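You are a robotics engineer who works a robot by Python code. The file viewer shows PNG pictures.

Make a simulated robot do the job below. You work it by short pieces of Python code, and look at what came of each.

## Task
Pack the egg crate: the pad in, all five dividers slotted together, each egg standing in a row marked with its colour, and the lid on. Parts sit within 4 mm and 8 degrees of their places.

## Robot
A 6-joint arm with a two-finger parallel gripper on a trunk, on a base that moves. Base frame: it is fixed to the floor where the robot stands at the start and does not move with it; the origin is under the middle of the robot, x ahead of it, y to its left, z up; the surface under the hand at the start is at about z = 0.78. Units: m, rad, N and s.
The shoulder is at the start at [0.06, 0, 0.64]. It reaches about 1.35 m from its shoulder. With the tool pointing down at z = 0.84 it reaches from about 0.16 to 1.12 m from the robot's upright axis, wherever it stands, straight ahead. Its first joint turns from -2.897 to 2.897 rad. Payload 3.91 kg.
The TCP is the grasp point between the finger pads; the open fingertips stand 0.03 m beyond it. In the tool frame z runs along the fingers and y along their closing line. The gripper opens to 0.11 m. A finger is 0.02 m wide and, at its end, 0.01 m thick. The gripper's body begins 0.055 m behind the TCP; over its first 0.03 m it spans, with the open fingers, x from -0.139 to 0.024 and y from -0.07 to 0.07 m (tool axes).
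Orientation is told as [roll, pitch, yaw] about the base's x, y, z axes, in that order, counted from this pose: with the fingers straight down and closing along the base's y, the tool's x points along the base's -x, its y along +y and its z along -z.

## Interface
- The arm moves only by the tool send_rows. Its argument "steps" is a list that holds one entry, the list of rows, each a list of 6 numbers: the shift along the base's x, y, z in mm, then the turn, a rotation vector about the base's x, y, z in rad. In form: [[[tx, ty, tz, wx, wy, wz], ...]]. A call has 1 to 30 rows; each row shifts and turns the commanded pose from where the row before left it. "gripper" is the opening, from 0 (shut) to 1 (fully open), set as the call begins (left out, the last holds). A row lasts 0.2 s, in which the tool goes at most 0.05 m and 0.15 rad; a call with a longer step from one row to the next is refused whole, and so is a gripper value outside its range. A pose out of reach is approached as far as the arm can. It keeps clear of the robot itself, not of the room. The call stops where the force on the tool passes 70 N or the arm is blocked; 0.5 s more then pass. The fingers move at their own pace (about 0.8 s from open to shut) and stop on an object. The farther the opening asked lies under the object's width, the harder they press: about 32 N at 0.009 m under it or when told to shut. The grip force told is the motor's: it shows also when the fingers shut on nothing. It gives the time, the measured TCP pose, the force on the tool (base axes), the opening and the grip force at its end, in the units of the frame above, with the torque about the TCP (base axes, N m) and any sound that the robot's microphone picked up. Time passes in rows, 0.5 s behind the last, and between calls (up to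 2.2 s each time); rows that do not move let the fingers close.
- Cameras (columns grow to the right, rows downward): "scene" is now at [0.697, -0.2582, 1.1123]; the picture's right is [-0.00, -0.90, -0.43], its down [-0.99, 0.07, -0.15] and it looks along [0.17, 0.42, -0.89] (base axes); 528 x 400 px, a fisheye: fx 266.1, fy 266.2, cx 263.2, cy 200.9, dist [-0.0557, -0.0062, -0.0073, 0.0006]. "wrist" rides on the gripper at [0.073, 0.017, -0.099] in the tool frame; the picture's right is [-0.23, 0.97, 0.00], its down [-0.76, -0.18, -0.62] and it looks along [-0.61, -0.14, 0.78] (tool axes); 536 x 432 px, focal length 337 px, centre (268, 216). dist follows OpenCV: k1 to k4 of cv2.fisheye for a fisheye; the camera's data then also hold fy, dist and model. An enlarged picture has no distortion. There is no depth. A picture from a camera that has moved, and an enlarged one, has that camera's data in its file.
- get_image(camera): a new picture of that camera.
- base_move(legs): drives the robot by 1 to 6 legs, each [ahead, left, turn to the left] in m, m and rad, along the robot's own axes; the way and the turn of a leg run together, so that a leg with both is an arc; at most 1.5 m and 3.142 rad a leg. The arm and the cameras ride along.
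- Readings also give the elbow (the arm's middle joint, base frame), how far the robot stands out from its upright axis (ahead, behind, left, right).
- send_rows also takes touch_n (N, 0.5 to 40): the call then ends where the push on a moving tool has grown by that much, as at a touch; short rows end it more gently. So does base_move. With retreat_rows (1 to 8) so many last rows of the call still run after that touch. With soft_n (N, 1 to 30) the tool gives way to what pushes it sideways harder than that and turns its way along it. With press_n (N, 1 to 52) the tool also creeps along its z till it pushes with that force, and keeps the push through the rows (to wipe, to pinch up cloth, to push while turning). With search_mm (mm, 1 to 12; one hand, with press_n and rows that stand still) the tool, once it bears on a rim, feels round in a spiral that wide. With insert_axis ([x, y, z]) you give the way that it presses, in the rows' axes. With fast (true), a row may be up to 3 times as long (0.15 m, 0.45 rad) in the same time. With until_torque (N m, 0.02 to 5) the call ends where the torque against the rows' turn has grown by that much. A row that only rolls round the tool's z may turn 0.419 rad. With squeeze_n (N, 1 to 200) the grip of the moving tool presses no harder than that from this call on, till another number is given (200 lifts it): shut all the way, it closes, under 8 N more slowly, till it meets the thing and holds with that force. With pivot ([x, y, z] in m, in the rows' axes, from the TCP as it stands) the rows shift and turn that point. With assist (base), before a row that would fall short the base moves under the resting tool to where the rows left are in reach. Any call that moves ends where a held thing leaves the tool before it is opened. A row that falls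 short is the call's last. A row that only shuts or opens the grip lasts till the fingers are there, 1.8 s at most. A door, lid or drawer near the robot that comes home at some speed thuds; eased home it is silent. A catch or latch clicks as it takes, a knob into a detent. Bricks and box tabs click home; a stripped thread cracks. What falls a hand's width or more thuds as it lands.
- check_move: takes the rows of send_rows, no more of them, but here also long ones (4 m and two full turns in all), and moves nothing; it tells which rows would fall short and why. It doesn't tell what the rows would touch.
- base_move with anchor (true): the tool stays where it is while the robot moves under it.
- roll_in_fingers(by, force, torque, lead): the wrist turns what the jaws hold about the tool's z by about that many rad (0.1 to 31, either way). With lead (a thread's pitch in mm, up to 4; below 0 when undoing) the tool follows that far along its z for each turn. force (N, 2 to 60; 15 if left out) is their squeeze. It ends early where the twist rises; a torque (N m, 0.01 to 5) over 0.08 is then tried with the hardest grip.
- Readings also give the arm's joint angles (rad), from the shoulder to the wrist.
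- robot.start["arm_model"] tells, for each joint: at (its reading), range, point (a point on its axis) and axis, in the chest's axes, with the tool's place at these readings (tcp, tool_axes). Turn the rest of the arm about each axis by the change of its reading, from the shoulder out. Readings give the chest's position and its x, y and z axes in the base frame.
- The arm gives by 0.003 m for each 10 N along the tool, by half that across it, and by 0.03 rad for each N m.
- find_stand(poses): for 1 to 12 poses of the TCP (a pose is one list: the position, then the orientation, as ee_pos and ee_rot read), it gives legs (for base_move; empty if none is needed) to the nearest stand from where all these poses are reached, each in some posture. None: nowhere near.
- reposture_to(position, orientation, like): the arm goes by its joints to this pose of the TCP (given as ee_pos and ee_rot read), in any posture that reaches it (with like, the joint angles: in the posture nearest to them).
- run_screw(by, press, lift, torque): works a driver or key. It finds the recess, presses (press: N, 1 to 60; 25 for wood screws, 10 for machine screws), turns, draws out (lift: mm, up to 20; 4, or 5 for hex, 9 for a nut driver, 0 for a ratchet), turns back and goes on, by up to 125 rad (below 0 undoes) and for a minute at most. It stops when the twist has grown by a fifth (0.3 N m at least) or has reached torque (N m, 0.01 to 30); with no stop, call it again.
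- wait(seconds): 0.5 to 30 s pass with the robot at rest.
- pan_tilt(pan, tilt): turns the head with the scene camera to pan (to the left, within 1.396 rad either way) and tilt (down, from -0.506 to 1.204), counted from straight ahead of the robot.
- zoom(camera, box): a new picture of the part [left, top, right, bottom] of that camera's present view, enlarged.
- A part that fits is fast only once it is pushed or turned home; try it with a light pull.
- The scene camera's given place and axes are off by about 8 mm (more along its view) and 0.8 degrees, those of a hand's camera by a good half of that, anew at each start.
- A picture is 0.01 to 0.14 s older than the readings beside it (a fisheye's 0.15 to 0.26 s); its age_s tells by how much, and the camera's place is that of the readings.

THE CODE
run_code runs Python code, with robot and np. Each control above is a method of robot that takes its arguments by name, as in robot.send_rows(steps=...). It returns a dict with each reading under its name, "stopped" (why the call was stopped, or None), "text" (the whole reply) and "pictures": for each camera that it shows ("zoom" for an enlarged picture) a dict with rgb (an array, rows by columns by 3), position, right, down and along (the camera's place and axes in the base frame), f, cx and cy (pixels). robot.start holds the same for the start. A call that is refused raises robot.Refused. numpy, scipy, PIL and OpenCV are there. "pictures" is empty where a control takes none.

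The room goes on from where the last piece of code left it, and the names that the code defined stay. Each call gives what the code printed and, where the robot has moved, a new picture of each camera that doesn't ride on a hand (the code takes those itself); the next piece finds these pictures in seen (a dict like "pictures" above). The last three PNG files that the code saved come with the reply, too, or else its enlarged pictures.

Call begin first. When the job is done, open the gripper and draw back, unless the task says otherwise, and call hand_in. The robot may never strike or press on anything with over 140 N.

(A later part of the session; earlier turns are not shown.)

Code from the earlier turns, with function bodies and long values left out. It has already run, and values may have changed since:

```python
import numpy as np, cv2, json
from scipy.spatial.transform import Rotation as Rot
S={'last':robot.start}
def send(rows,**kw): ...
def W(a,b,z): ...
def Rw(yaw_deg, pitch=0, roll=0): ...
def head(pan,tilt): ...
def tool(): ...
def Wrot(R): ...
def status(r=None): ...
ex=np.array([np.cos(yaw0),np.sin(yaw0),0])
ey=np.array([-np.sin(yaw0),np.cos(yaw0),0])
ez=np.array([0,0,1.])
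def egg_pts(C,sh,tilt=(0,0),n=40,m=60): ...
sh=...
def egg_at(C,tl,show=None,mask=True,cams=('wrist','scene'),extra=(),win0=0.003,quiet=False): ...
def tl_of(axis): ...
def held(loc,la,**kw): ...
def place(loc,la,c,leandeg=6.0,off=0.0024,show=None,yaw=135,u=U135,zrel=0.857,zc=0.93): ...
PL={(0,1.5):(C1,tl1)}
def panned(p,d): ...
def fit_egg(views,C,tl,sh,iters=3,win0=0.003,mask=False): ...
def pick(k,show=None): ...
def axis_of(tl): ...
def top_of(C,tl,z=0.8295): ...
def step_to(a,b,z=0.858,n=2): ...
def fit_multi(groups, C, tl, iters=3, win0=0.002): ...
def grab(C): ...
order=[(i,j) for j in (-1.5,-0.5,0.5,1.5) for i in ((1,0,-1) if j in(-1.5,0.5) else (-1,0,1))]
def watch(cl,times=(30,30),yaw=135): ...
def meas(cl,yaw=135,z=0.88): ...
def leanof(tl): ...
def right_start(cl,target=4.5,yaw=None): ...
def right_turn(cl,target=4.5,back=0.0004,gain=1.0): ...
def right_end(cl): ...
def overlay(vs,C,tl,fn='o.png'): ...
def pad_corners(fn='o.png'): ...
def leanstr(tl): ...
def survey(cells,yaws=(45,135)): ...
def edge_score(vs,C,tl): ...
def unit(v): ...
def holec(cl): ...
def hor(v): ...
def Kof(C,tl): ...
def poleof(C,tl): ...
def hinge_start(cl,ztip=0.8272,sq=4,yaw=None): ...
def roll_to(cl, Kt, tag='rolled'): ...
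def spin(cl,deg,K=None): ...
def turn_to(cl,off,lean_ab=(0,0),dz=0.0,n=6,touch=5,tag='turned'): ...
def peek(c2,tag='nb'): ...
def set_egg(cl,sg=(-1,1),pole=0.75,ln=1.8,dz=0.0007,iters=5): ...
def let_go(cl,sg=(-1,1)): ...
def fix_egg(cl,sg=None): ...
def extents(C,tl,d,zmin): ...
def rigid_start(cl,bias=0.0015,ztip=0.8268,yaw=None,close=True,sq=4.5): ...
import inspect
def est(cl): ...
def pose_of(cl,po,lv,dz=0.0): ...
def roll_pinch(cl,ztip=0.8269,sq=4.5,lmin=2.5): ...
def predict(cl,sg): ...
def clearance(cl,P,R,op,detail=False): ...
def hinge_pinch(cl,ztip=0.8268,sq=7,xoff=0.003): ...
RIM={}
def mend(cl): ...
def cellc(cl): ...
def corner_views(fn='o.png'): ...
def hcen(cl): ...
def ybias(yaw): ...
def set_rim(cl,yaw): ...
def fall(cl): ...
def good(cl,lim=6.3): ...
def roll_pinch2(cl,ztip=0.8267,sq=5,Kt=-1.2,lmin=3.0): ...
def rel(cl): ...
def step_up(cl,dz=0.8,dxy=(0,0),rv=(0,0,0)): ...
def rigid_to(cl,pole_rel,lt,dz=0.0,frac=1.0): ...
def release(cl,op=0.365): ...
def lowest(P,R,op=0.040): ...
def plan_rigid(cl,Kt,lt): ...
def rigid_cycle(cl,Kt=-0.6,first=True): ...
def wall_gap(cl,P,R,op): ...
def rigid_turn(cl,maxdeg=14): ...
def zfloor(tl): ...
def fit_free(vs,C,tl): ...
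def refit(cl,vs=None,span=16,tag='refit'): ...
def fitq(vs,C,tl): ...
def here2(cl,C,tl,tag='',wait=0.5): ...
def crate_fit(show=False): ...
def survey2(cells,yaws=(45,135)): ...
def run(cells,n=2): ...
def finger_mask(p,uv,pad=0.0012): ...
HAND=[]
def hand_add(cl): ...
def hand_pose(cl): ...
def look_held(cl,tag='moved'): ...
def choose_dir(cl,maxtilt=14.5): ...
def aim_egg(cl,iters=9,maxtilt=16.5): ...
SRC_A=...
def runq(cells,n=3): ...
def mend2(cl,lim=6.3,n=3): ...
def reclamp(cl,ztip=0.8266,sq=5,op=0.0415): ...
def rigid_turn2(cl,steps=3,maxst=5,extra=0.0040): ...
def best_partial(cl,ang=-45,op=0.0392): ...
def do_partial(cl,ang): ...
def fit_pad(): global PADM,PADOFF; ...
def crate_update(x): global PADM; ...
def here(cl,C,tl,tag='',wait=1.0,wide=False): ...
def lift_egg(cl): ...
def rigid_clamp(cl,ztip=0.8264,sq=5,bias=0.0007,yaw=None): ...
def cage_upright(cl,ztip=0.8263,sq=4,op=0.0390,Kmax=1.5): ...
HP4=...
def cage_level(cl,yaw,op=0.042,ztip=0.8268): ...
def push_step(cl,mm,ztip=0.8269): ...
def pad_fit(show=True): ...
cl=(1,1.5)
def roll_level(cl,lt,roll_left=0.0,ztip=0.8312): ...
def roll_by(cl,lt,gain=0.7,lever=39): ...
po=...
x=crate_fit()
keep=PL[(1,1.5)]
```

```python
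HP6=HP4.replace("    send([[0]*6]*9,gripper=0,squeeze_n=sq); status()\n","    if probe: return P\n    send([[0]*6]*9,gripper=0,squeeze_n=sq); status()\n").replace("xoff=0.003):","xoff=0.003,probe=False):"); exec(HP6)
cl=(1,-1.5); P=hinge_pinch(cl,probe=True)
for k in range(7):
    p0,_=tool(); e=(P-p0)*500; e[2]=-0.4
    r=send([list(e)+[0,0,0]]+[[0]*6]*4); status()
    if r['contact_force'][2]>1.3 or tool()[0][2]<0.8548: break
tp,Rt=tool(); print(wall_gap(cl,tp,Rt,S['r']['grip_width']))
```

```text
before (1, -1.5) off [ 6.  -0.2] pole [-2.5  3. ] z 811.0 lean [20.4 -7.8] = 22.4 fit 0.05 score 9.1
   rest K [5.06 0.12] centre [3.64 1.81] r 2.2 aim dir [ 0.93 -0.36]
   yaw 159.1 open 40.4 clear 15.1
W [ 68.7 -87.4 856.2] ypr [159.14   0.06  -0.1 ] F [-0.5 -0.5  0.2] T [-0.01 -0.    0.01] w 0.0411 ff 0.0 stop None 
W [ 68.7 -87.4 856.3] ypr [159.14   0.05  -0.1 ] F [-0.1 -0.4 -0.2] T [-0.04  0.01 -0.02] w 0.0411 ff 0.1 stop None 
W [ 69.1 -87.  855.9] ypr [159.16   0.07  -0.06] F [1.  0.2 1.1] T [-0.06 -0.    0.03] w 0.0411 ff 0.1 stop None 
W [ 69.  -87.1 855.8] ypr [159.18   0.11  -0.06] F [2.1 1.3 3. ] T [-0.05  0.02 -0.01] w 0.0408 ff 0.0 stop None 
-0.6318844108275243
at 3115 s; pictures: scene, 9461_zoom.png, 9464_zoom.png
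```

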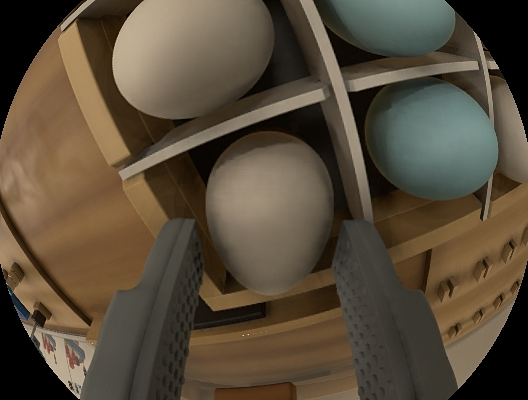

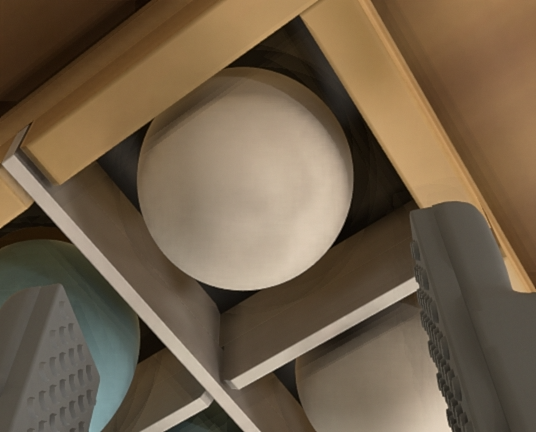

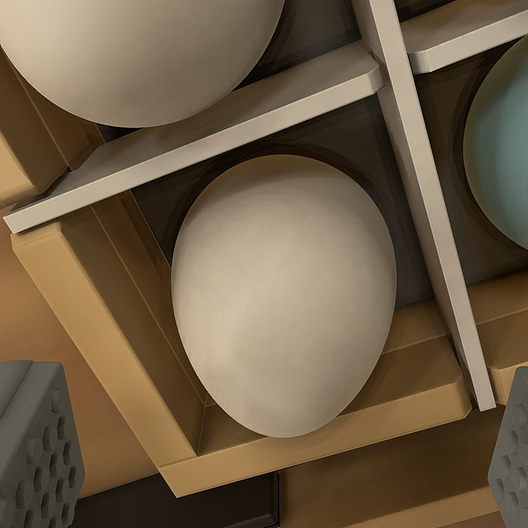

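```python
exec(inspect.getsource(globals()['wall_gap']).replace('826.7','826.3')) if False else None
def wall_gap(cl,P,R,op):
    pts=np.array([[sx*0.010,sy*(op/2+t_*(0.0105+h*0.2)),0.030-h] for sx in(-1,1) for sy in(-1,1) for t_ in (0,1) for h in np.arange(0,0.012,0.001)])
    Q=P+pts@R.T-W(0,0,0); q=np.stack([Q@ex,Q@ey,Q[:,2]],-1)*1000; c_=cellc(cl)+56*np.array(cl); m=q[:,2]<826.25
    if not m.any(): return 9
    da=q[m,0]-c_[0]; db=q[m,1]-c_[1]
    g=np.minimum.reduce([(28 if cl[0]==1 else 26.2)-da,(28 if cl[0]==-1 else 26.2)+da,(28 if cl[1]==1.5 else 26.2)-db,(28 if cl[1]==-1.5 else 26.2)+db])
    return np.maximum(g,q[m,2]-826.25).min()
def choose_dir(cl,maxtilt=13.5):
    _,c_=RIM[cl]; C,tl=PL[cl]; tp,Rt=tool(); y0=Wrot(Rt)[0]; y0=(y0+90)%360-90
    for L in (2.5,4,5.5,7,8.5,10,12):
        out=[]
        for ps in (0,-15,15,-30,30,-45,45,-60,60,-80,80,-100,100):
            if not -20<y0+ps<165: continue
            Z_=Rot.from_rotvec(ez*np.radians(ps)).as_matrix(); a0=Z_@axis_of(tl); h_=hor(a0); t0=np.degrees(np.arctan2(h_@ey,h_@ex)); c2=c_+ybias(y0+ps)-ybias(y0)
            for t in t0+np.arange(-60,61,15):
                d=np.array([np.cos(np.radians(t)),np.sin(np.radians(t))]); off=np.hypot(*(hcen(cl)+2.9*d-cellc(cl)))
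                for dz in (0.0005,0.0008,0.0011,0.0014,0.0018):
                    C1,tl1=pose_of(cl,c2+(1.88-21.2*np.radians(L))*d,L*d,dz-0.0002)
                    Q=Rot.from_rotvec(np.cross(a0,axis_of(tl1))).as_matrix()@Z_; P=C1+Q@(tp-C); R=Q@Rt
                    tilt=np.degrees(np.arccos(-R[2,2]))
                    if tilt>maxtilt: break
                    g=wall_gap(cl,P,R,0.0405)
                    if g<0.5: continue
                    out.append((max(off-2.3,0)*5+tilt*0.5+abs(Wrot(R)[2])*0.5+(dz-0.0005)*6000+abs(ps)/30,t,d,P,R,tilt,off,g,dz,ps,c2)); break
        for o_ in sorted(out,key=lambda t_:t_[0])[:40]:
            cle=clearance(cl,o_[3],o_[4],0.0405); ps=o_[9]
            for q in np.arange(15,abs(ps)+1,15)*np.sign(ps):
                if cle<0.0025: break
                Z_=Rot.from_rotvec(ez*np.radians(-q)).as_matrix(); C1=W(0.056*cl[0]+c_[0]/1000,0.056*cl[1]+c_[1]/1000,0.815)
                cle=min(cle,clearance(cl,C1+Z_@(o_[3]+ez*0.002-C1),Z_@o_[4],0.035))
            if cle>0.0025:
                RIM[cl]=(o_[2],c_); S['rough']=o_[6]>3.5 or L>3; S['dz']=o_[8]; S['spin']=(ps,o_[10]); S['L']=L
                print('   dir',round(o_[1]%360),'L',L,'spin',ps,'tilt',round(o_[5],1),'offset',round(o_[6],1),'wall gap',round(o_[7],1),'clear',round(cle*1000,1),'dz',o_[8]); return True
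    print('   no direction with room'); return False
SRC_A2=SRC_A.replace("2.5*d","L*d").replace("dz=S['dz'];","dz=S['dz']; L=S['L'];").replace("2.0<ln<3.0","L-0.5-0.1*(L-2.5)<ln<L+0.5+0.1*(L-2.5)").replace("fl<(6 if rough","fl<(L+3.5 if rough").replace("pc<(1.5 if rough","pc<(5 if rough").replace("c_-1.2*d0","c_+(0.0-21.2*np.radians(L))*d0").replace("c2-0.6*d","c2+(0.5-21.2*np.radians(L))*d")
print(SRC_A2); exec(SRC_A2)
HP6=HP6.replace("ztip=0.8262","ztip=0.82615").replace("-0.0002<e[2]<0.0003","-0.0002<e[2]<0.0002"); exec(HP6)
def finish(cl):
    HAND.clear(); hand_add(cl)
    if not lift_egg(cl): print('not lifted'); release(cl); return False
    hand_add(cl)
    if np.linalg.norm(HAND[0][0]-HAND[1][0])>0.0007: HAND.pop(0)
    if not choose_dir(cl): return False
    if not aim_egg(cl): print('not aimed'); return False
    release(cl); return True
for k in range(6):
    r=send([[-0.0,0,0.45,0,0,0]]+[[0]*6]*4)
    if r['contact_force'][2]<0.9: break
status()
send([[0]*6]*9,gripper=0,squeeze_n=5.5); status(); PL[cl]=here(cl,*PL[cl],'clamped',0.6)
if S['r']['contact_force'][2]<2.2: print(finish(cl))
```

```text
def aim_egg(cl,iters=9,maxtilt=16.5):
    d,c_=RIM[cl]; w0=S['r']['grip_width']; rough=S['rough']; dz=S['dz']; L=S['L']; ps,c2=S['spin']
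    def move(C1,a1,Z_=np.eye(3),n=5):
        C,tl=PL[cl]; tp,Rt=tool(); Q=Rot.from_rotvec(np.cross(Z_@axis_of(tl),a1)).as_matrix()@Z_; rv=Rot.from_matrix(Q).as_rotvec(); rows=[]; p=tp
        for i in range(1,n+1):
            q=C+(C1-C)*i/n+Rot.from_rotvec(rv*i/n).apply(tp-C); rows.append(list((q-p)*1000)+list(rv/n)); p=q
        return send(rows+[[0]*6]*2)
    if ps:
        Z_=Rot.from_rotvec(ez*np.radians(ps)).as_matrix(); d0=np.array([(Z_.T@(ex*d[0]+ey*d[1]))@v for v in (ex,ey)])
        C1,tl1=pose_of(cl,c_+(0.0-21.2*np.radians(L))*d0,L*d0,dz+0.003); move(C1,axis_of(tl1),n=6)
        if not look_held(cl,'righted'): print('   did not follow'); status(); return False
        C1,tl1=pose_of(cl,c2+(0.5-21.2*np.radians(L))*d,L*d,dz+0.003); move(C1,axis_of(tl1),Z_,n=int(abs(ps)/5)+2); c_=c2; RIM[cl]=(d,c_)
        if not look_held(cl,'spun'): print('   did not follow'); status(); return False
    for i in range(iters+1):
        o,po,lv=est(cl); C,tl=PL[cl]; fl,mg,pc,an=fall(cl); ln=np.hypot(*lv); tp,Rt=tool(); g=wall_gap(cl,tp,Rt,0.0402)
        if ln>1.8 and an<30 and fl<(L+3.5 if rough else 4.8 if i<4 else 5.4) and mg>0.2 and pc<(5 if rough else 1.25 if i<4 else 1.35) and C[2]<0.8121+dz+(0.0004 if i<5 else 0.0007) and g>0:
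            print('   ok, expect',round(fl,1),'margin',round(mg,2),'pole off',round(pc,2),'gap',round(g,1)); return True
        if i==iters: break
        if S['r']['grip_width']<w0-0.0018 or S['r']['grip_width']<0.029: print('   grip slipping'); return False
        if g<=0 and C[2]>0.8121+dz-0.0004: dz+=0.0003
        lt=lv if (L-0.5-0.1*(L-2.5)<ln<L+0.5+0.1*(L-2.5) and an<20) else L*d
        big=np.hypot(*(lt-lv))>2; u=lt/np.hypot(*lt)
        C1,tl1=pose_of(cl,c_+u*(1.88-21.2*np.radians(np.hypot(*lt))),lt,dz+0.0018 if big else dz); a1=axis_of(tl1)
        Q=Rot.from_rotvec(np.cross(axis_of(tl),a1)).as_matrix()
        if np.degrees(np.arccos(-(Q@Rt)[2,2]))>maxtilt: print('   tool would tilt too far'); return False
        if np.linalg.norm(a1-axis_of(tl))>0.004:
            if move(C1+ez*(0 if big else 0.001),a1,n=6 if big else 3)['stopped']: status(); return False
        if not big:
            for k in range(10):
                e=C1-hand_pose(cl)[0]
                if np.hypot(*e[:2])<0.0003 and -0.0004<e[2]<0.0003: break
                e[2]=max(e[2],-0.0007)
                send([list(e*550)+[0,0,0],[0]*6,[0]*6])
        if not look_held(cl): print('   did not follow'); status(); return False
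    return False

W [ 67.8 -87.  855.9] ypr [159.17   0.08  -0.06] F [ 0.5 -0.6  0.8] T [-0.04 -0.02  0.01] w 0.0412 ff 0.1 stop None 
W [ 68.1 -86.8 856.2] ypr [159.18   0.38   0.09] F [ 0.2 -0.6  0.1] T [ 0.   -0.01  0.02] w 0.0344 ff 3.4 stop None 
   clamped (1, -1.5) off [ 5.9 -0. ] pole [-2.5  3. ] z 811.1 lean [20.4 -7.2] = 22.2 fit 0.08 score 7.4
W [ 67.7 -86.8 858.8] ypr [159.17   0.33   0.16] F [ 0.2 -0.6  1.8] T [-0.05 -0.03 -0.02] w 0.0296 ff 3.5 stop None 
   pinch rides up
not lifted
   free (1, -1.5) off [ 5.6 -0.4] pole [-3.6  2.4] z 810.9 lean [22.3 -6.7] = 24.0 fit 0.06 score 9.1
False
at 3127 s; pictures: scene, o.png
```

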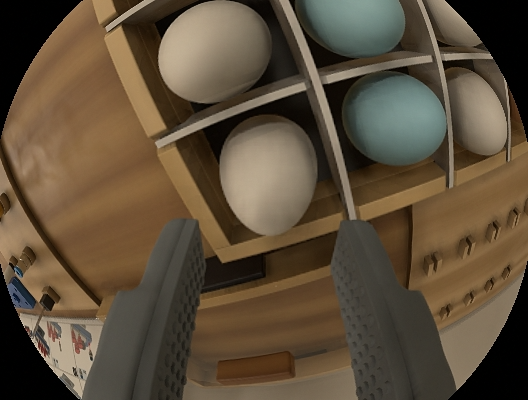

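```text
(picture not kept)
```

```python
def preroll(cl,Kend=-1.2,lmin=7):
    z0=tool()[0][2]
    for k in range(4):
        K,po,lv=rel(cl); ln=np.hypot(*lv); u=lv/ln; C,tl=PL[cl]; tp,Rt=tool(); x_=np.array([Rt[:,0]@ex,Rt[:,0]@ey]); x_*=np.sign(x_@u)
        room=min(K@x_-Kend,21.2*np.radians(ln-lmin))
        if room<0.6: break
        mm=min(room*(1.0 if k==0 else S.get('ratio',1.7)),4.0); d=-x_*mm; n=max(3,int(mm/0.5)); dz=(max(z0,0.8563)-tp[2])*1000
        send([list((ex*d[0]+ey*d[1]+ez*dz)/n)+[0,0,0]]*n+[[0]*6]*2); status(); t1,_=tool(); dd=np.array([(t1-tp)@ex,(t1-tp)@ey])*1000
        C1,tl1=pose_of(cl,est(cl)[1],lv+np.degrees(dd/42)); C1[2]=C[2]
        PL[cl]=here2(cl,C1,tl1,'rolled',0.5); K2,po2,l2=rel(cl); print('      K',np.round(K2,2),'pole',np.round(po2,2))
        if abs((K2-K)@x_)>0.3: S['ratio']=np.clip(abs(dd@x_)/abs((K2-K)@x_),1,1.9)
        if S['r']['contact_force'][2]>3.5 or S['r']['grip_width']<0.0315: return False
    return True
cl=(1,-1.5); hinge_pinch(cl); print(rel(cl))
if S['r']['contact_force'][2]<2.5: print(preroll(cl))
overlay(S['vs'],*PL[cl])
```

```text
before (1, -1.5) off [ 5.9 -0. ] pole [-3.3  2.9] z 811.2 lean [22.4 -7.2] = 24.3 fit 0.06 score 9.6
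   rest K [4.95 0.27] centre [4.56 2.08] r 1.86 aim dir [ 0.95 -0.31]
   yaw -17.8 open 40.5 clear 13.5
W [ 68.8 -86.2 856. ] ypr [-17.59  -0.25   0.06] F [0.  0.4 0.4] T [-0.03  0.02  0.05] w 0.0401 ff 0.7 stop None 
W [ 68.4 -86.2 857.1] ypr [-17.57  -0.09  -0.06] F [-0.1  0.4  3.7] T [-0.03 -0.04 -0.01] w 0.0318 ff 3.6 stop None 
   clamped (1, -1.5) off [6.1 0.4] pole [-3.3  3.4] z 811.3 lean [22.8 -7.4] = 24.7 fit 0.07 score 7.4
(array([ 0.5823, -1.6039]), array([-7.8393,  1.1401]), array([22.7603, -7.4158]))
at 3144 s; pictures: scene, o.png
```

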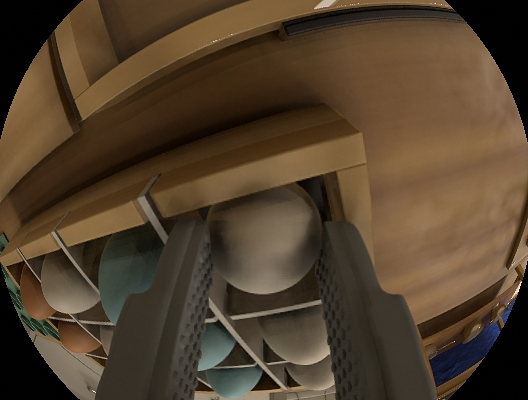

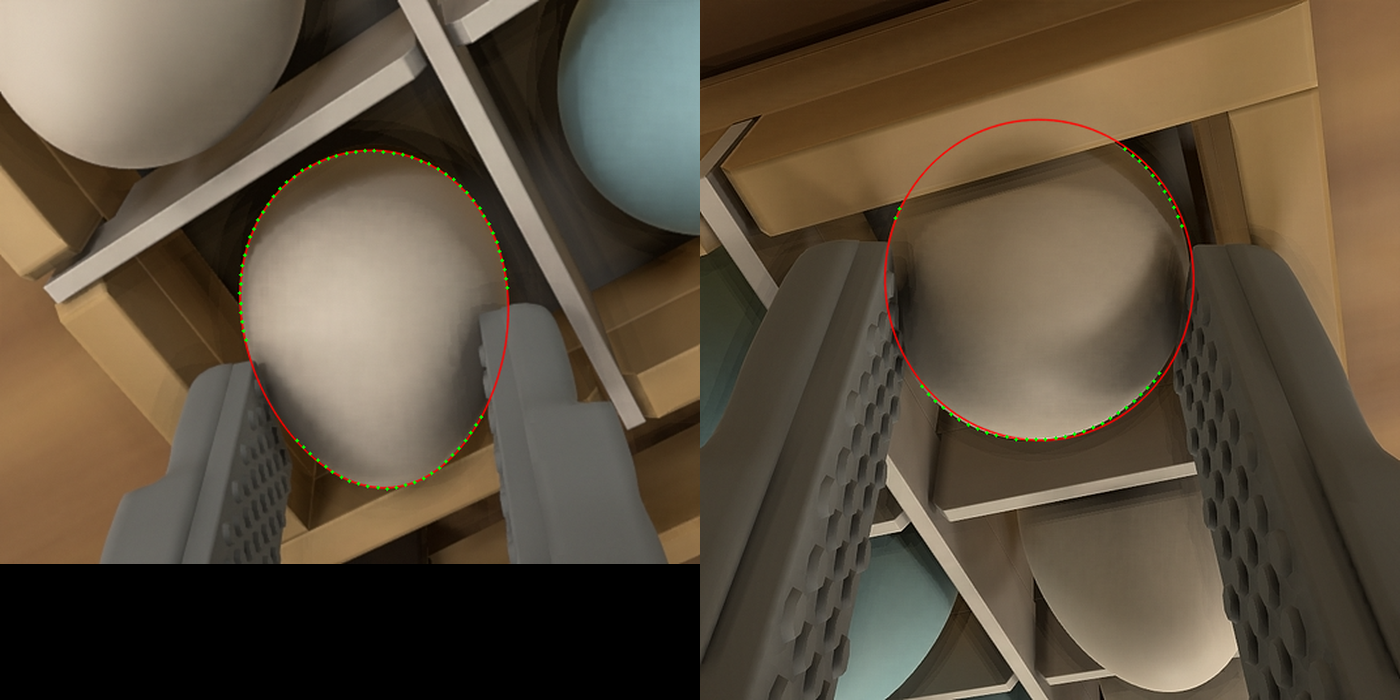

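```python
def spin_floor(cl,deg,dK=(0,0)):
    C,tl=PL[cl]; K=Kof(C,tl); tp,Rt=tool(); n=int(abs(deg)/1.5)+1; rows=[]; p=tp; sft=(ex*dK[0]+ey*dK[1])/1000+ez*max(0,0.8566-tp[2]); y0=Wrot(Rt)[0]
    for i in range(1,n+1):
        Q=Rot.from_rotvec(ez*np.radians(deg)*i/n).as_matrix(); q=K+Q@(tp-K)+sft*min(1,3*i/n); rows.append(list((q-p)*1000)+[0,0,np.radians(deg)/n]); p=q
    assert clearance(cl,p,Q@Rt,S['r']['grip_width'])>0.002
    send(rows+[[0]*6]*2); status()
    RIM[cl]=(RIM[cl][0],RIM[cl][1]+ybias(y0+deg)-ybias(y0)); a1=Q@axis_of(tl)
    PL[cl]=here2(cl,K+Q@(C-K)+sft,tl_of(a1),'spun',0.5); K,po,l2=rel(cl); print('      K',np.round(K,2),'pole',np.round(po,2))
    return np.linalg.norm(axis_of(PL[cl][1])-a1)<0.06
release(cl,0.365)
rigid_clamp(cl,ztip=0.8263,sq=5,bias=0.0008); RIM[cl]=(RIM[cl][0],hcen(cl)+ybias(Wrot(tool()[1])[0])); print(rel(cl))
if S['r']['contact_force'][2]<3.8:
    for k in range(2):
        K,po,lv=rel(cl); y=Wrot(tool()[1])[0]
        ok=spin_floor(cl,(47-y)/(2-k),-K*0.4)
        if not ok: break
overlay(S['vs'],*PL[cl])
```

```text
free (1, -1.5) off [5.9 1.1] pole [-3.4  3.7] z 811.3 lean [22.7 -6.2] = 24.2 fit 0.06 score 9.5
   before (1, -1.5) off [5.7 1.3] pole [-3.8  3.6] z 810.6 lean [23.1 -5.6] = 24.5 fit 0.07 score 9.8
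   rest K [4.72 1.55] centre [3.92 2.38] r 1.15 aim dir [ 0.97 -0.23]
   yaw 76.5 open 42.4 clear 5.9
W [ 64.3 -83.4 856.4] ypr [76.42 -0.21  0.14] F [-0.2  0.7 -0.6] T [-0.02 -0.01  0.03] w 0.0431 ff 0.0 stop None 
W [ 64.3 -83.5 856.7] ypr [76.42 -0.14 -0.09] F [0.5 0.6 0.6] T [-0.02 -0.03 -0.01] w 0.0352 ff 3.7 stop None 
   clamped (1, -1.5) off [4.9 1.2] pole [-3.6  3.1] z 810.9 lean [20.6 -4.6] = 21.7 fit 0.07 score 8.1 in tool [ 0.1  3.5 45.8] w 0.0352
(array([ 0.397 , -1.2348]), array([-7.2394,  0.4626]), array([20.6382, -4.5876]))
(array([ 0.1184, -0.9475]), array([-7.5179,  0.75  ]), array([20.6382, -4.5876]))
W [ 63.6 -84.2 857.4] ypr [61.96  0.02 -0.09] F [0.7 0.3 4. ] T [-0.05 -0.04  0.03] w 0.0344 ff 5.7 stop None 
   spun (1, -1.5) off [4.6 0.8] pole [-2.5  4.1] z 810.9 lean [17.2 -8. ] = 19.3 fit 0.08 score 8.6 in tool [ 0.5  3.2 46.6] w 0.0344
      K [-0.22 -1.25] pole [-6.57  1.71]
W [ 63.4 -84.2 857.4] ypr [46.88  0.1  -0.08] F [-0.7  0.6  3.6] T [0.   0.02 0.06] w 0.0346 ff 6.0 stop None 
   spun (1, -1.5) off [4.4 1.2] pole [-2.  6.] z 811.0 lean [ 15.4 -11.6] = 19.7 fit 0.08 score 8.6 in tool [ 0.9  3.2 46.6] w 0.0346
      K [-0.43 -0.66] pole [-6.14  3.64]
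at 3168 s; pictures: scene, o.png
```

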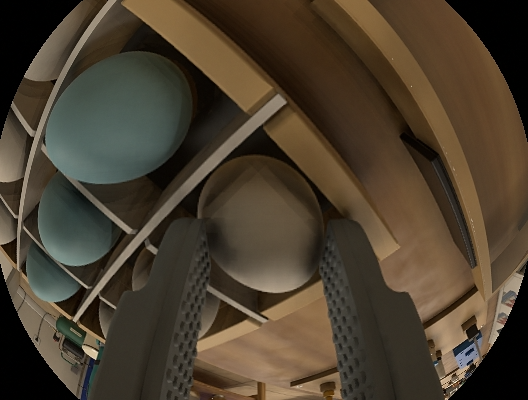

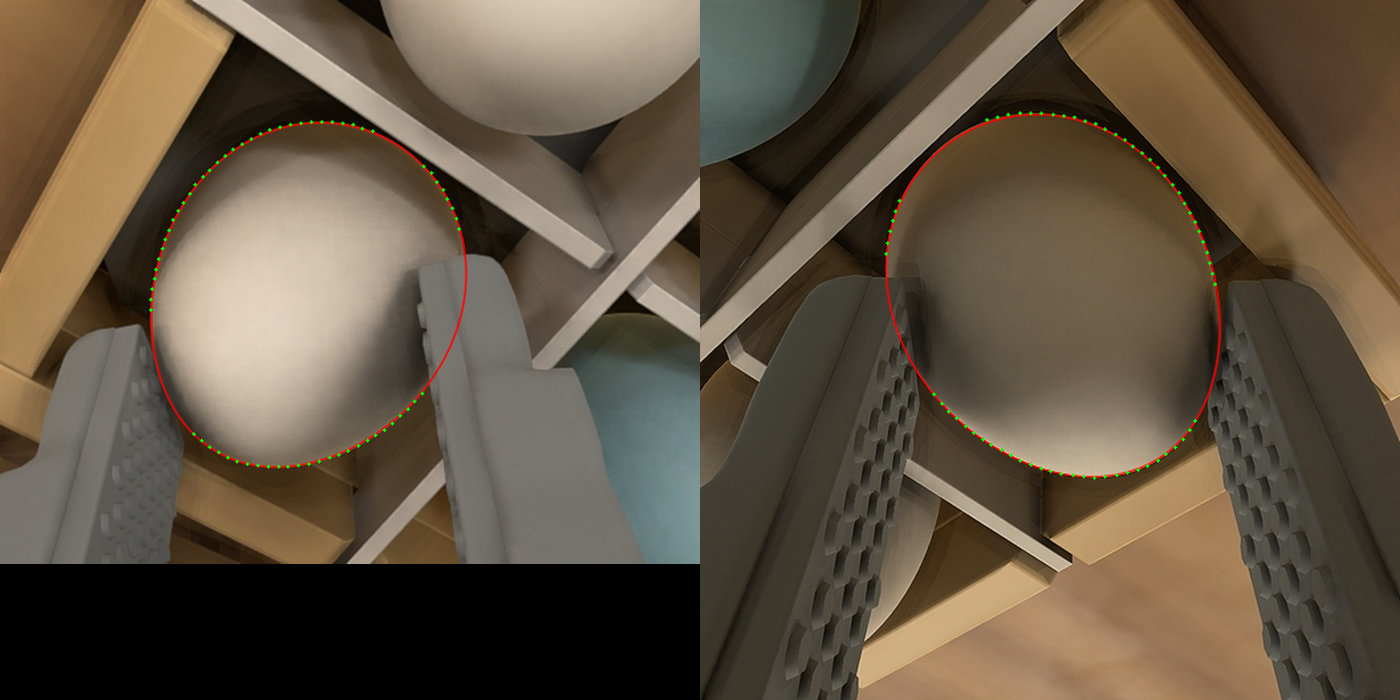

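```python
def ease_up(cl,n=6,lstop=5.5):
    for k in range(n):
        K,po,lv=rel(cl); u=lv/np.hypot(*lv); tp,Rt=tool(); g=wall_gap(cl,tp,Rt,S['r']['grip_width']+0.003)
        if po@u>-0.1 or np.hypot(*lv)<lstop or S['r']['grip_width']<0.0315 or (S['r']['contact_force'][2]>3.5 and k>1): break
        step_up(cl,0.8,-u*np.clip(K@u-0.9,0,0.6 if g>0.3 else 0.0))
step_up(cl,0.8)
ok=rigid_turn2(cl,steps=3,maxst=5,extra=0.004); print(ok,rel(cl))
if ok: ease_up(cl)
overlay(S['vs'],*PL[cl])
```

```text
W [ 63.4 -84.2 857.5] ypr [46.87  0.09 -0.09] F [0.2 0.4 2.9] T [0.02 0.05 0.  ] w 0.0346 ff 5.4 stop None 
   step (1, -1.5) off [4.4 1.2] pole [-2.   6.1] z 811.0 lean [ 15.4 -11.7] = 19.7 fit 0.08 score 8.6 in tool [ 0.9  3.2 46.6] w 0.0346
      K [-0.42 -0.65] pole [-6.12  3.67]
W [ 61.1 -81.6 858.3] ypr [58.66 -0.39 -5.16] F [-1.5  0.2  4.2] T [0.07 0.09 0.01] w 0.0344 ff 5.3 stop None 
   rigid (1, -1.5) off [5.2 1.8] pole [-0.9  4.9] z 811.1 lean [14.9 -7.4] = 16.9 fit 0.06 score 8.2 in tool [ 0.7  3.9 46.9] w 0.0344
      K [ 0.42 -0.24] pole [-5.1  2.5] step 5.0 spin 12 gap 0.5
W [ 60.2 -80.6 858.6] ypr [54.91 -1.18 -8.09] F [-0.3  1.1  0.8] T [ 0.03  0.04 -0.02] w 0.0343 ff 5.3 stop None 
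   rigid (1, -1.5) off [6.1 1.4] pole [0.6 4.2] z 811.4 lean [13.3 -6.7] = 15.1 fit 0.08 score 8.4 in tool [ 1.4  4.  47.1] w 0.0343
      K [ 1.38 -0.72] pole [-3.54  1.77] step 2.8 spin -4 gap 0.2
   no room
True (array([ 1.3778, -0.7223]), array([-3.5372,  1.7744]), array([13.2833, -6.7476]))
W [ 59.6 -80.8 858.9] ypr [54.9  -1.16 -8.15] F [ 0.2 -0.1  1.8] T [-0.03 -0.01  0.  ] w 0.0342 ff 4.6 stop None 
   step (1, -1.5) off [5.8 1.3] pole [0.6 4.2] z 811.5 lean [12.4 -6.9] = 14.4 fit 0.08 score 8.3 in tool [ 1.2  3.9 47.3] w 0.0342
      K [ 1.07 -0.76] pole [-3.52  1.81]
W [ 59.7 -80.7 858.9] ypr [54.9  -1.15 -8.14] F [0.5 0.5 1.1] T [-0.03  0.01  0.04] w 0.0342 ff 4.3 stop None 
   step (1, -1.5) off [5.8 1.3] pole [0.7 4.2] z 811.5 lean [12.4 -6.9] = 14.3 fit 0.08 score 8.4 in tool [ 1.2  3.9 47.3] w 0.0342
      K [ 1.06 -0.76] pole [-3.52  1.78]
W [ 59.2 -80.3 860.4] ypr [54.91 -1.02 -8.31] F [-1.2  0.5  0.8] T [ 0.01  0.06 -0.01] w 0.0325 ff 2.8 stop None 
   step (1, -1.5) off [5.6 1. ] pole [1.7 3.8] z 811.6 lean [ 9.3 -6.8] = 11.6 fit 0.05 score 8.3 in tool [ 2.1  3.9 48.7] w 0.0324
      K [ 0.99 -1.12] pole [-2.44  1.4 ]
W [ 58.6 -79.6 862. ] ypr [54.89 -0.94 -8.24] F [-1.2  0.1  2.1] T [-0.01 -0.   -0.03] w 0.0293 ff 4.3 stop None 
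   step (1, -1.5) off [4.2 0.8] pole [2.4 3.6] z 811.8 lean [ 4.4 -6.9] = 8.3 fit 0.06 score 8.5 in tool [ 3.   3.8 50.1] w 0.0292
      K [-0.16 -1.34] pole [-1.79  1.24]
at 3180 s; pictures: scene, o.png
```

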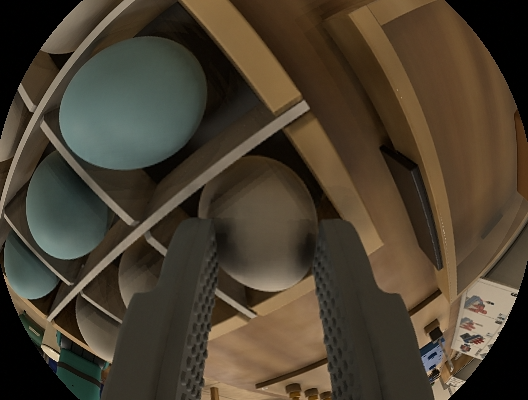

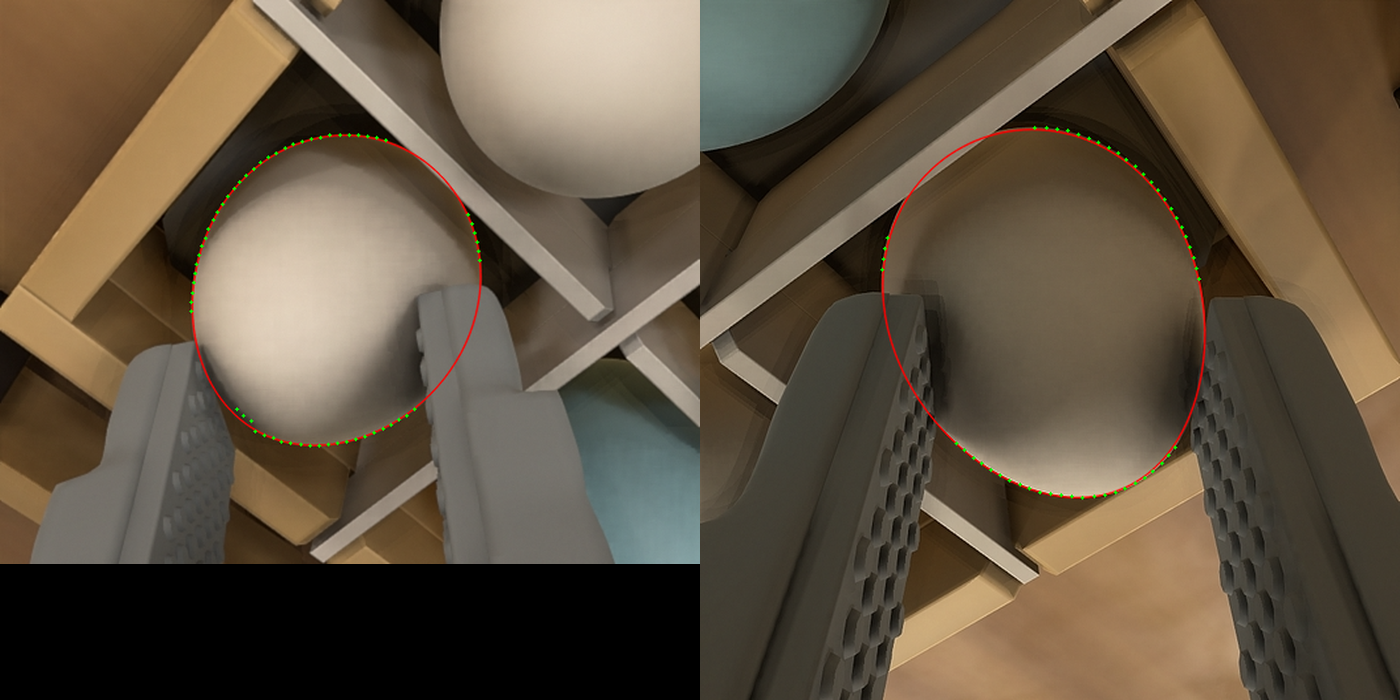

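```python
def mend2(cl,lim=6.3,n=3):
    for k in range(n):
        print('=====',cl); hinge_pinch(cl)
        K,po,lv=rel(cl)
        if np.hypot(*K)>3.6: print('hole is not where expected'); release(cl); return False
        if S['r']['contact_force'][2]>2.4 and tool()[0][2]>0.8568:
            print('   rides up on closing'); release(cl); return False
        if np.hypot(*lv)>14.3:
            if not preroll(cl): print('   rides up in rolling'); release(cl); return False
        if not finish(cl): return False
        if good(cl,lim): return True
    return False
def good(cl,lim=6.3):
    o,po,lv=est(cl); return np.hypot(*lv)<lim and np.hypot(*(o+4.7*np.radians(lv)-cellc(cl)))<3.5
send([[0]*6]*3,gripper=0.31); release(cl,0.35)
print(leanof(PL[cl][1])[0])
if leanof(PL[cl][1])[0]<15.5: run([cl],n=2)
```

```text
free (1, -1.5) off [ 3.7 -0.6] pole [2.1 4.7] z 811.5 lean [  3.9 -12.8] = 13.5 fit 0.05 score 10.0
13.544090570848915
===== (1, -1.5)
   before (1, -1.5) off [ 3.4 -0.7] pole [1.6 4.4] z 812.0 lean [  4.2 -12.3] = 13.1 fit 0.05 score 9.4
   rest K [ 3.18 -0.19] centre [3.71 2.21] r 2.45 aim dir [ 0.09 -1.  ]
   yaw 108.7 open 41.7 clear 2.7
W [ 60.8 -90.  856. ] ypr [108.32   0.26   0.05] F [-0.2 -0.2  0.9] T [ 0.03 -0.03  0.  ] w 0.0422 ff 0.3 stop stopped in row 2: the force on the tool changed by as much as was asked; the commanded pose now lies on the row's line, as far along as the tool got 
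W [ 61.  -90.3 856.1] ypr [108.33   0.17   0.07] F [0.2 0.2 0.6] T [ 0.04 -0.05  0.  ] w 0.0345 ff 6.7 stop None 
   clamped (1, -1.5) off [ 2.4 -0.6] pole [1.1 4.5] z 812.0 lean [  3.3 -12.4] = 13.0 fit 0.08 score 8.4
W [ 61.5 -90.  857.8] ypr [108.35   0.2    0.13] F [-1.1 -0.  -0.7] T [0.05 0.02 0.01] w 0.0345 ff 6.1 stop None 
   lifted (1, -1.5) off [ 2.9 -0.3] pole [1.5 4.8] z 813.5 lean [  3.4 -12.4] = 12.9 fit 0.08 score 8.7 in tool [-6.4  0.5 44.3] w 0.0345
   dir 270 L 2.5 spin 30 tilt 11.4 offset 1.6 wall gap 1.6 clear 5.0 dz 0.0005
   righted K [-0.92  0.85] pole [-0.5   1.66] lean [-1.1 -2.2] z 815.9 | fit 0.07 dev 1.3 0.4 w 0.0345
   spun K [ 0.69 -0.19] pole [0.78 0.73] lean [-0.3 -2.5] z 816.0 | fit 0.08 dev 0.7 0.3 w 0.0345
   moved K [-0.4 -2.2] pole [-0.2  -1.35] lean [-0.5 -2.3] z 812.6 | fit 0.07 dev 0.7 0.2 w 0.0345
   moved K [-0.82 -2.36] pole [-0.6  -1.55] lean [-0.6 -2.2] z 813.0 | fit 0.09 dev 0.4 0.1 w 0.0345
   moved K [-0.7  -1.78] pole [-0.43 -1.  ] lean [-0.7 -2.1] z 812.4 | fit 0.07 dev 0.4 0.1 w 0.0345
   moved K [-0.7 -1.8] pole [-0.4  -1.03] lean [-0.8 -2.1] z 813.1 | fit 0.08 dev 0.3 0.0 w 0.0345
   ok, expect 3.2 margin 0.37 pole off 1.11 gap 1.1
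   free (1, -1.5) off [ 5.2 -1. ] pole [2.2 1.6] z 812.0 lean [ 7.2 -6.2] = 9.5 fit 0.06 score 9.2
===== (1, -1.5)
   before (1, -1.5) off [ 5.3 -1. ] pole [2.6 1.4] z 812.0 lean [ 6.6 -6. ] = 8.9 fit 0.07 score 9.3
   rest K [ 5.01 -0.76] centre [3.63 1.98] r 3.07 aim dir [ 0.64 -0.77]
   yaw 137.8 open 41.8 clear 14.4
W [ 64.1 -88.1 856.3] ypr [137.8   -0.18   0.16] F [-0.6  0.1  0.1] T [-0.02  0.03  0.02] w 0.0414 ff 0.0 stop None 
W [ 63.7 -88.3 856.2] ypr [137.81   0.11  -0.13] F [0.2 0.8 0.7] T [ 0.01 -0.04  0.01] w 0.0344 ff 6.0 stop None 
   clamped (1, -1.5) off [ 4.3 -1.3] pole [2.4 2.1] z 812.1 lean [ 4.6 -8.3] = 9.5 fit 0.1 score 8.0
W [ 63.2 -88.3 857.8] ypr [137.81   0.12  -0.11] F [-0.4  0.7 -1.3] T [-0.02 -0.01 -0.02] w 0.0344 ff 5.8 stop None 
   lifted (1, -1.5) off [ 3.8 -1.3] pole [2.  2.2] z 813.7 lean [ 4.4 -8.5] = 9.6 fit 0.11 score 8.3 in tool [-4.6  0.  44.1] w 0.0344
   dir 252 L 2.5 spin -15 tilt 7.6 offset 1.0 wall gap 3.8 clear 5.3 dz 0.0005
   righted K [-0.37  0.12] pole [-0.37  1.02] lean [-0.  -2.4] z 815.7 | fit 0.08 dev 0.5 0.2 w 0.0344
   spun K [0.31 0.85] pole [0.5  1.64] lean [-0.5 -2.2] z 815.5 | fit 0.09 dev 0.8 0.2 w 0.0344
   moved K [-0.49 -2.05] pole [-0.28 -1.33] lean [-0.6 -2. ] z 812.5 | fit 0.09 dev 0.5 0.1 w 0.0344
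   moved K [-0.45 -2.16] pole [-0.23 -1.47] lean [-0.6 -1.8] z 812.5 | fit 0.09 dev 0.2 0.0 w 0.0344
   moved K [-0.82 -1.95] pole [-0.47 -1.2 ] lean [-1. -2.] z 812.9 | fit 0.09 dev 0.1 0.0 w 0.0344
   moved K [-0.82 -1.95] pole [-0.47 -1.2 ] lean [-0.9 -2. ] z 812.9 | fit 0.1 dev 0.0 0.0 w 0.0344
   moved K [-0.82 -1.95] pole [-0.48 -1.21] lean [-0.9 -2. ] z 812.9 | fit 0.09 dev 0.0 0.0 w 0.0344
   moved K [-0.82 -1.96] pole [-0.47 -1.22] lean [-0.9 -2. ] z 812.9 | fit 0.09 dev 0.1 0.0 w 0.0344
   moved K [-0.82 -1.96] pole [-0.47 -1.22] lean [-0.9 -2. ] z 812.9 | fit 0.09 dev 0.0 0.0 w 0.0344
   moved K [-0.83 -1.96] pole [-0.48 -1.22] lean [-0.9 -2. ] z 812.9 | fit 0.09 dev 0.0 0.0 w 0.0344
   moved K [-0.82 -1.96] pole [-0.48 -1.22] lean [-0.9 -2. ] z 812.9 | fit 0.09 dev 0.0 0.0 w 0.0344
not aimed
STOP at (1, -1.5)
at 3268 s; pictures: scene, o.png
```

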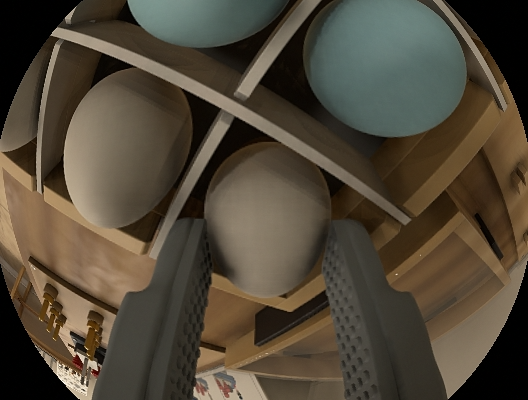

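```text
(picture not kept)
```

```python
release(cl); print(good(cl))
SRC_C2=inspect.getsource(choose_dir).replace("out.append((max(off-2.3,0)*5+tilt*0.5+","kick=np.degrees([R[:,2]@ex,R[:,2]@ey]); side=abs(kick[0]*d[1]-kick[1]*d[0])+max(0,-kick@d)*1.5\n                    out.append((max(off-2.7,0)*5+side*1.2+tilt*0.3+").replace("np.arange(-60,61,15)","np.arange(-40,41,10)"); exec(SRC_C2)
SRC_A2=SRC_A2.replace("mg>0.2","mg>(0.2 if i<3 else 0.05)"); exec(SRC_A2)
meas((1,1.5),135,0.89)
```

```text
free (1, -1.5) off [ 3.8 -1. ] pole [3.2 0.9] z 812.0 lean [ 1.5 -4.7] = 5.0 fit 0.07 score 9.2
True
3275.3 (1, 1.5) [ 55.    86.87 812.07] [-3.62  1.03] 3.77 fit 0.09
at 3275 s; pictures: scene, o.png
```

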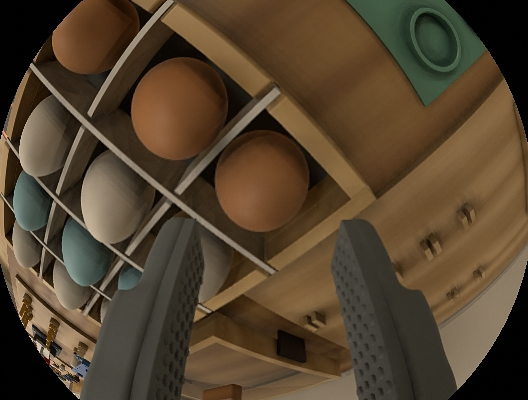

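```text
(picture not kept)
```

```python
run([(-1,-1.5)],n=1)
```

```text
===== (-1, -1.5)
   before (-1, -1.5) off [ 5.8 -1.3] pole [-1.2  1.8] z 811.2 lean [17.  -7.6] = 18.9 fit 0.07 score 9.0
   rest K [ 5.04 -1.  ] centre [3.64 0.3 ] r 1.91 aim dir [ 0.91 -0.41]
   yaw 156.0 open 40.7 clear 9.6
W [-45.7 -87.9 856. ] ypr [156.07   0.05  -0.21] F [0.7 1.2 0.4] T [-0.04  0.04  0.02] w 0.0402 ff 0.0 stop None 
W [-45.6 -87.4 856.4] ypr [156.09  -0.03  -0.05] F [ 0.3 -0.7  1.5] T [-0.06  0.04  0.01] w 0.0336 ff 7.0 stop None 
   clamped (-1, -1.5) off [ 5.8 -1.1] pole [-2.   1.5] z 811.2 lean [19.  -6.1] = 20.4 fit 0.08 score 7.9
W [-48.5 -86.8 856.4] ypr [156.08  -0.02  -0.06] F [ 0.2 -0.6  0.3] T [ 0.01 -0.02 -0.02] w 0.0336 ff 6.7 stop None 
   rolled (-1, -1.5) off [ 3.  -0.3] pole [-4.8  2.1] z 811.0 lean [18.7 -5.8] = 20.0 fit 0.07 score 8.1 in tool [-5.1 -0.3 45.4] w 0.0336
      K [-1.34 -0.5 ] pole [-8.27  1.65]
W [-49.  -86.2 858.4] ypr [156.08  -0.03  -0.1 ] F [-0.7  0.3 -1.7] T [ 0.    0.04 -0.02] w 0.0337 ff 6.0 stop None 
   lifted (-1, -1.5) off [ 2.8 -0. ] pole [-4.6  2.2] z 812.9 lean [18.  -5.4] = 19.1 fit 0.06 score 8.0 in tool [-4.7 -0.2 45.5] w 0.0337
W [-49.5 -86.4 859.2] ypr [156.08  -0.03  -0.1 ] F [-0.2 -0.2 -0.6] T [-0.02  0.01  0.  ] w 0.0337 ff 7.3 stop None 
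   lifted (-1, -1.5) off [ 2.4 -0.2] pole [-5.  2.] z 813.6 lean [17.7 -5.3] = 18.8 fit 0.07 score 8.1 in tool [-4.7 -0.3 45.6] w 0.0337
   dir 243 L 5.5 spin -100 tilt 13.2 offset 1.4 wall gap 1.8 clear 11.4 dz 0.0005
   righted K [0.38 0.34] pole [-1.59  0.96] lean [ 5.3 -1.7] z 816.5 | fit 0.07 dev 1.3 0.3 w 0.0337
   spun K [-1.58 -1.13] pole [-0.69  0.46] lean [-2.4 -4.3] z 816.3 | fit 0.09 dev 1.3 0.1 w 0.0337
   moved K [-0.5  -1.49] pole [ 0.35 -0.04] lean [-2.3 -3.9] z 813.5 | fit 0.08 dev 1.1 0.1 w 0.0337
   moved K [-0.7  -1.73] pole [ 0.22 -0.06] lean [-2.5 -4.5] z 812.8 | fit 0.07 dev 0.8 0.0 w 0.0337
   ok, expect 6.3 margin 0.43 pole off 0.23 gap 2.1
   free (-1, -1.5) off [ 0.7 -0.6] pole [4.6 1.5] z 812.0 lean [-9.4 -5.2] = 10.8 fit 0.06 score 9.6
STOP at (-1, -1.5)
at 3320 s; pictures: scene, o.png
```

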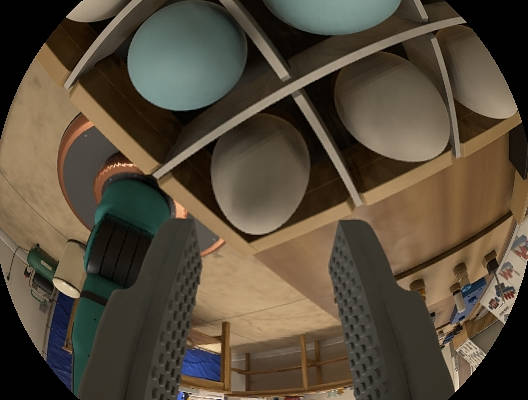

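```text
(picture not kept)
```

```python
def mend2(cl,lim=6.3,n=3):
    for k in range(n):
        print('=====',cl); hinge_pinch(cl)
        K,po,lv=rel(cl)
        if np.hypot(*K)>3.6: print('hole is not where expected'); release(cl); return False
        if S['r']['contact_force'][2]>2.4 and tool()[0][2]>0.8568:
            print('   rides up on closing'); release(cl); return False
        if not finish(cl): return False
        if good(cl,lim): return True
    return False
runq([(-1,-1.5),(0,-1.5)],n=3)
```

```text
===== (-1, -1.5)
   before (-1, -1.5) off [ 0.8 -0.8] pole [4.4 1.2] z 812.0 lean [-8.7 -4.8] = 10.0 fit 0.07 score 9.9
   dir 188 L 2.5 spin 0 tilt 8.8 offset 2.0 wall gap 5.1 clear 11.2 dz 0.0005
   ok, expect 4.0 margin 0.43 pole off 0.82 gap 4.9
   free (-1, -1.5) off [ 1.2 -1.3] pole [3.9 0.8] z 812.1 lean [-6.4 -5. ] = 8.2 fit 0.06 score 10.0
===== (-1, -1.5)
   before (-1, -1.5) off [ 1.1 -1.2] pole [3.9 0.8] z 812.0 lean [-6.7 -5. ] = 8.4 fit 0.07 score 9.9
   dir 205 L 2.5 spin 0 tilt 8.0 offset 1.6 wall gap 2.7 clear 13.9 dz 0.0005
   ok, expect 2.7 margin 0.18 pole off 1.31 gap 2.8
   free (-1, -1.5) off [ 1.6 -1. ] pole [3.1 0.3] z 812.1 lean [-3.6 -3.2] = 4.8 fit 0.06 score 10.0
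===== (0, -1.5)
   before (0, -1.5) off [ 5.6 -0.9] pole [-0.1  2.7] z 811.3 lean [13.9 -8.7] = 16.6 fit 0.07 score 9.1
   dir 258 L 4 spin -80 tilt 12.5 offset 1.4 wall gap 0.6 clear 7.3 dz 0.0005
   ok, expect 5.1 margin 0.37 pole off 0.41 gap 0.7
   free (0, -1.5) off [ 3.1 -1.1] pole [4.6 1.4] z 812.0 lean [-3.6 -6.2] = 7.1 fit 0.08 score 9.7
===== (0, -1.5)
   before (0, -1.5) off [ 3.1 -1.2] pole [4.5 1.4] z 812.0 lean [-3.3 -6.2] = 7.1 fit 0.09 score 10.0
   refit (0, -1.5) off [ 3.4 -1.2] pole [4.3 1.3] z 812.0 lean [-2.3 -6. ] = 6.5 fit 0.13 score 8.5
W [  1.3 -88.3 858.2] ypr [62.17 -0.15 -0.16] F [-0.1  0.4 -0.9] T [ 0.03  0.01 -0.03] w 0.0349 ff 3.5 stop None 
   lifted (0, -1.5) off [ 3.  -1.5] pole [4.  1.1] z 813.8 lean [-2.4 -6.2] = 6.7 fit 0.11 score 8.7 in tool [-3.1 -0.1 44.4] w 0.0349
   dir 249 L 2.5 spin 0 tilt 4.0 offset 1.2 wall gap 2.9 clear 6.9 dz 0.0005
   moved K [-0.47 -2.83] pole [-0.21 -1.93] lean [-0.7 -2.4] z 814.2 | fit 0.13 dev 0.4 0.1 w 0.0349
   moved K [-0.8  -1.87] pole [-0.55 -1.02] lean [-0.7 -2.3] z 812.9 | fit 0.11 dev 0.7 0.2 w 0.0349
   ok, expect 3.1 margin 0.26 pole off 1.16 gap 9
   free (0, -1.5) off [ 3.  -1.4] pole [3.6 0.6] z 812.0 lean [-1.3 -4.7] = 4.9 fit 0.09 score 10.0
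at 3463 s; pictures: scene, o.png
```

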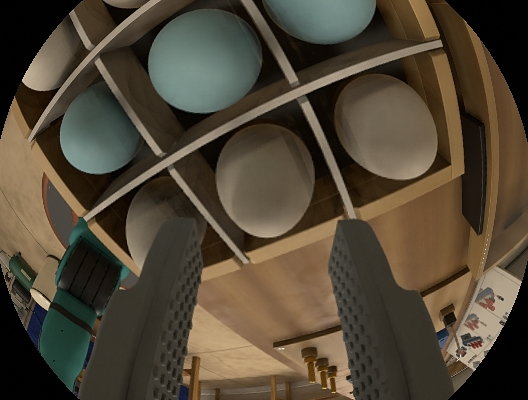

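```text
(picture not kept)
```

```python
runq([(0,-0.5),(0,1.5)],n=3)
```

```text
===== (0, -0.5)
   before (0, -0.5) off [ 5.1 -1.4] pole [-2.8  1.8] z 811.3 lean [19.  -7.8] = 21.0 fit 0.06 score 9.5
W [ 10.7 -32.  856.3] ypr [157.76   0.05  -0.04] F [-0.2 -0.7  2.2] T [ 0.    0.02 -0.01] w 0.0341 ff 6.2 stop None 
   clamped (0, -0.5) off [ 5.1 -1.2] pole [-3.3  1.5] z 811.2 lean [20.2 -6.6] = 21.8 fit 0.07 score 7.4
W [ 11.  -31.8 859.6] ypr [157.74   0.04  -0.35] F [ 0.8 -1.   4. ] T [-0.09  0.03  0.03] w 0.0288 ff 6.7 stop None 
   pinch rides up
not lifted
   free (0, -0.5) off [ 5.2 -1.3] pole [-4.   1.8] z 810.9 lean [22.2 -7.6] = 24.1 fit 0.07 score 8.6
STOP at (0, -0.5)
at 3492 s; pictures: scene, o.png
```

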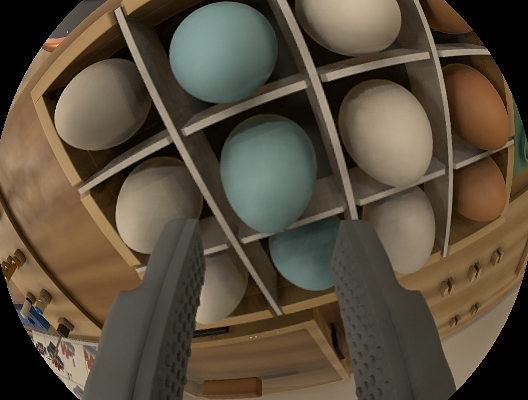

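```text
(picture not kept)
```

```python
runq([(1,-0.5)],n=3)
cl=(0,-0.5); C,tl=PL[cl]
for yw in (40,47,55,62,70):
    R=Rw(yw); y_=R[:,1]; p0,p1=extents(C,tl,y_,0.8273); P=(p0+p1)/2; P[2]=0.8563; print(yw,clearance(cl,P,R,0.0425,True))
```

```text
===== (1, -0.5)
   before (1, -0.5) off [0.4 3.1] pole [ 4.4 -1.7] z 811.5 lean [-9.7 11.5] = 15.2 fit 0.06 score 9.2
   rest K [0.81 2.57] centre [2.87 2.05] r 2.13 aim dir [-0.64  0.76]
   yaw 130.1 open 41.2 clear 0.0
   skipped, no room

40 (np.float64(0.010157359039727601), (0, 0.5))
47 (np.float64(0.007398107818059263), (1, -0.5))
55 (np.float64(0.002833399122372968), (1, -0.5))
62 (np.float64(0.0013055102096262074), (1, -0.5))
70 (np.float64(0.0), (1, -0.5))
at 3494 s; pictures: scene, 10957_zoom.png, 10960_zoom.png
```

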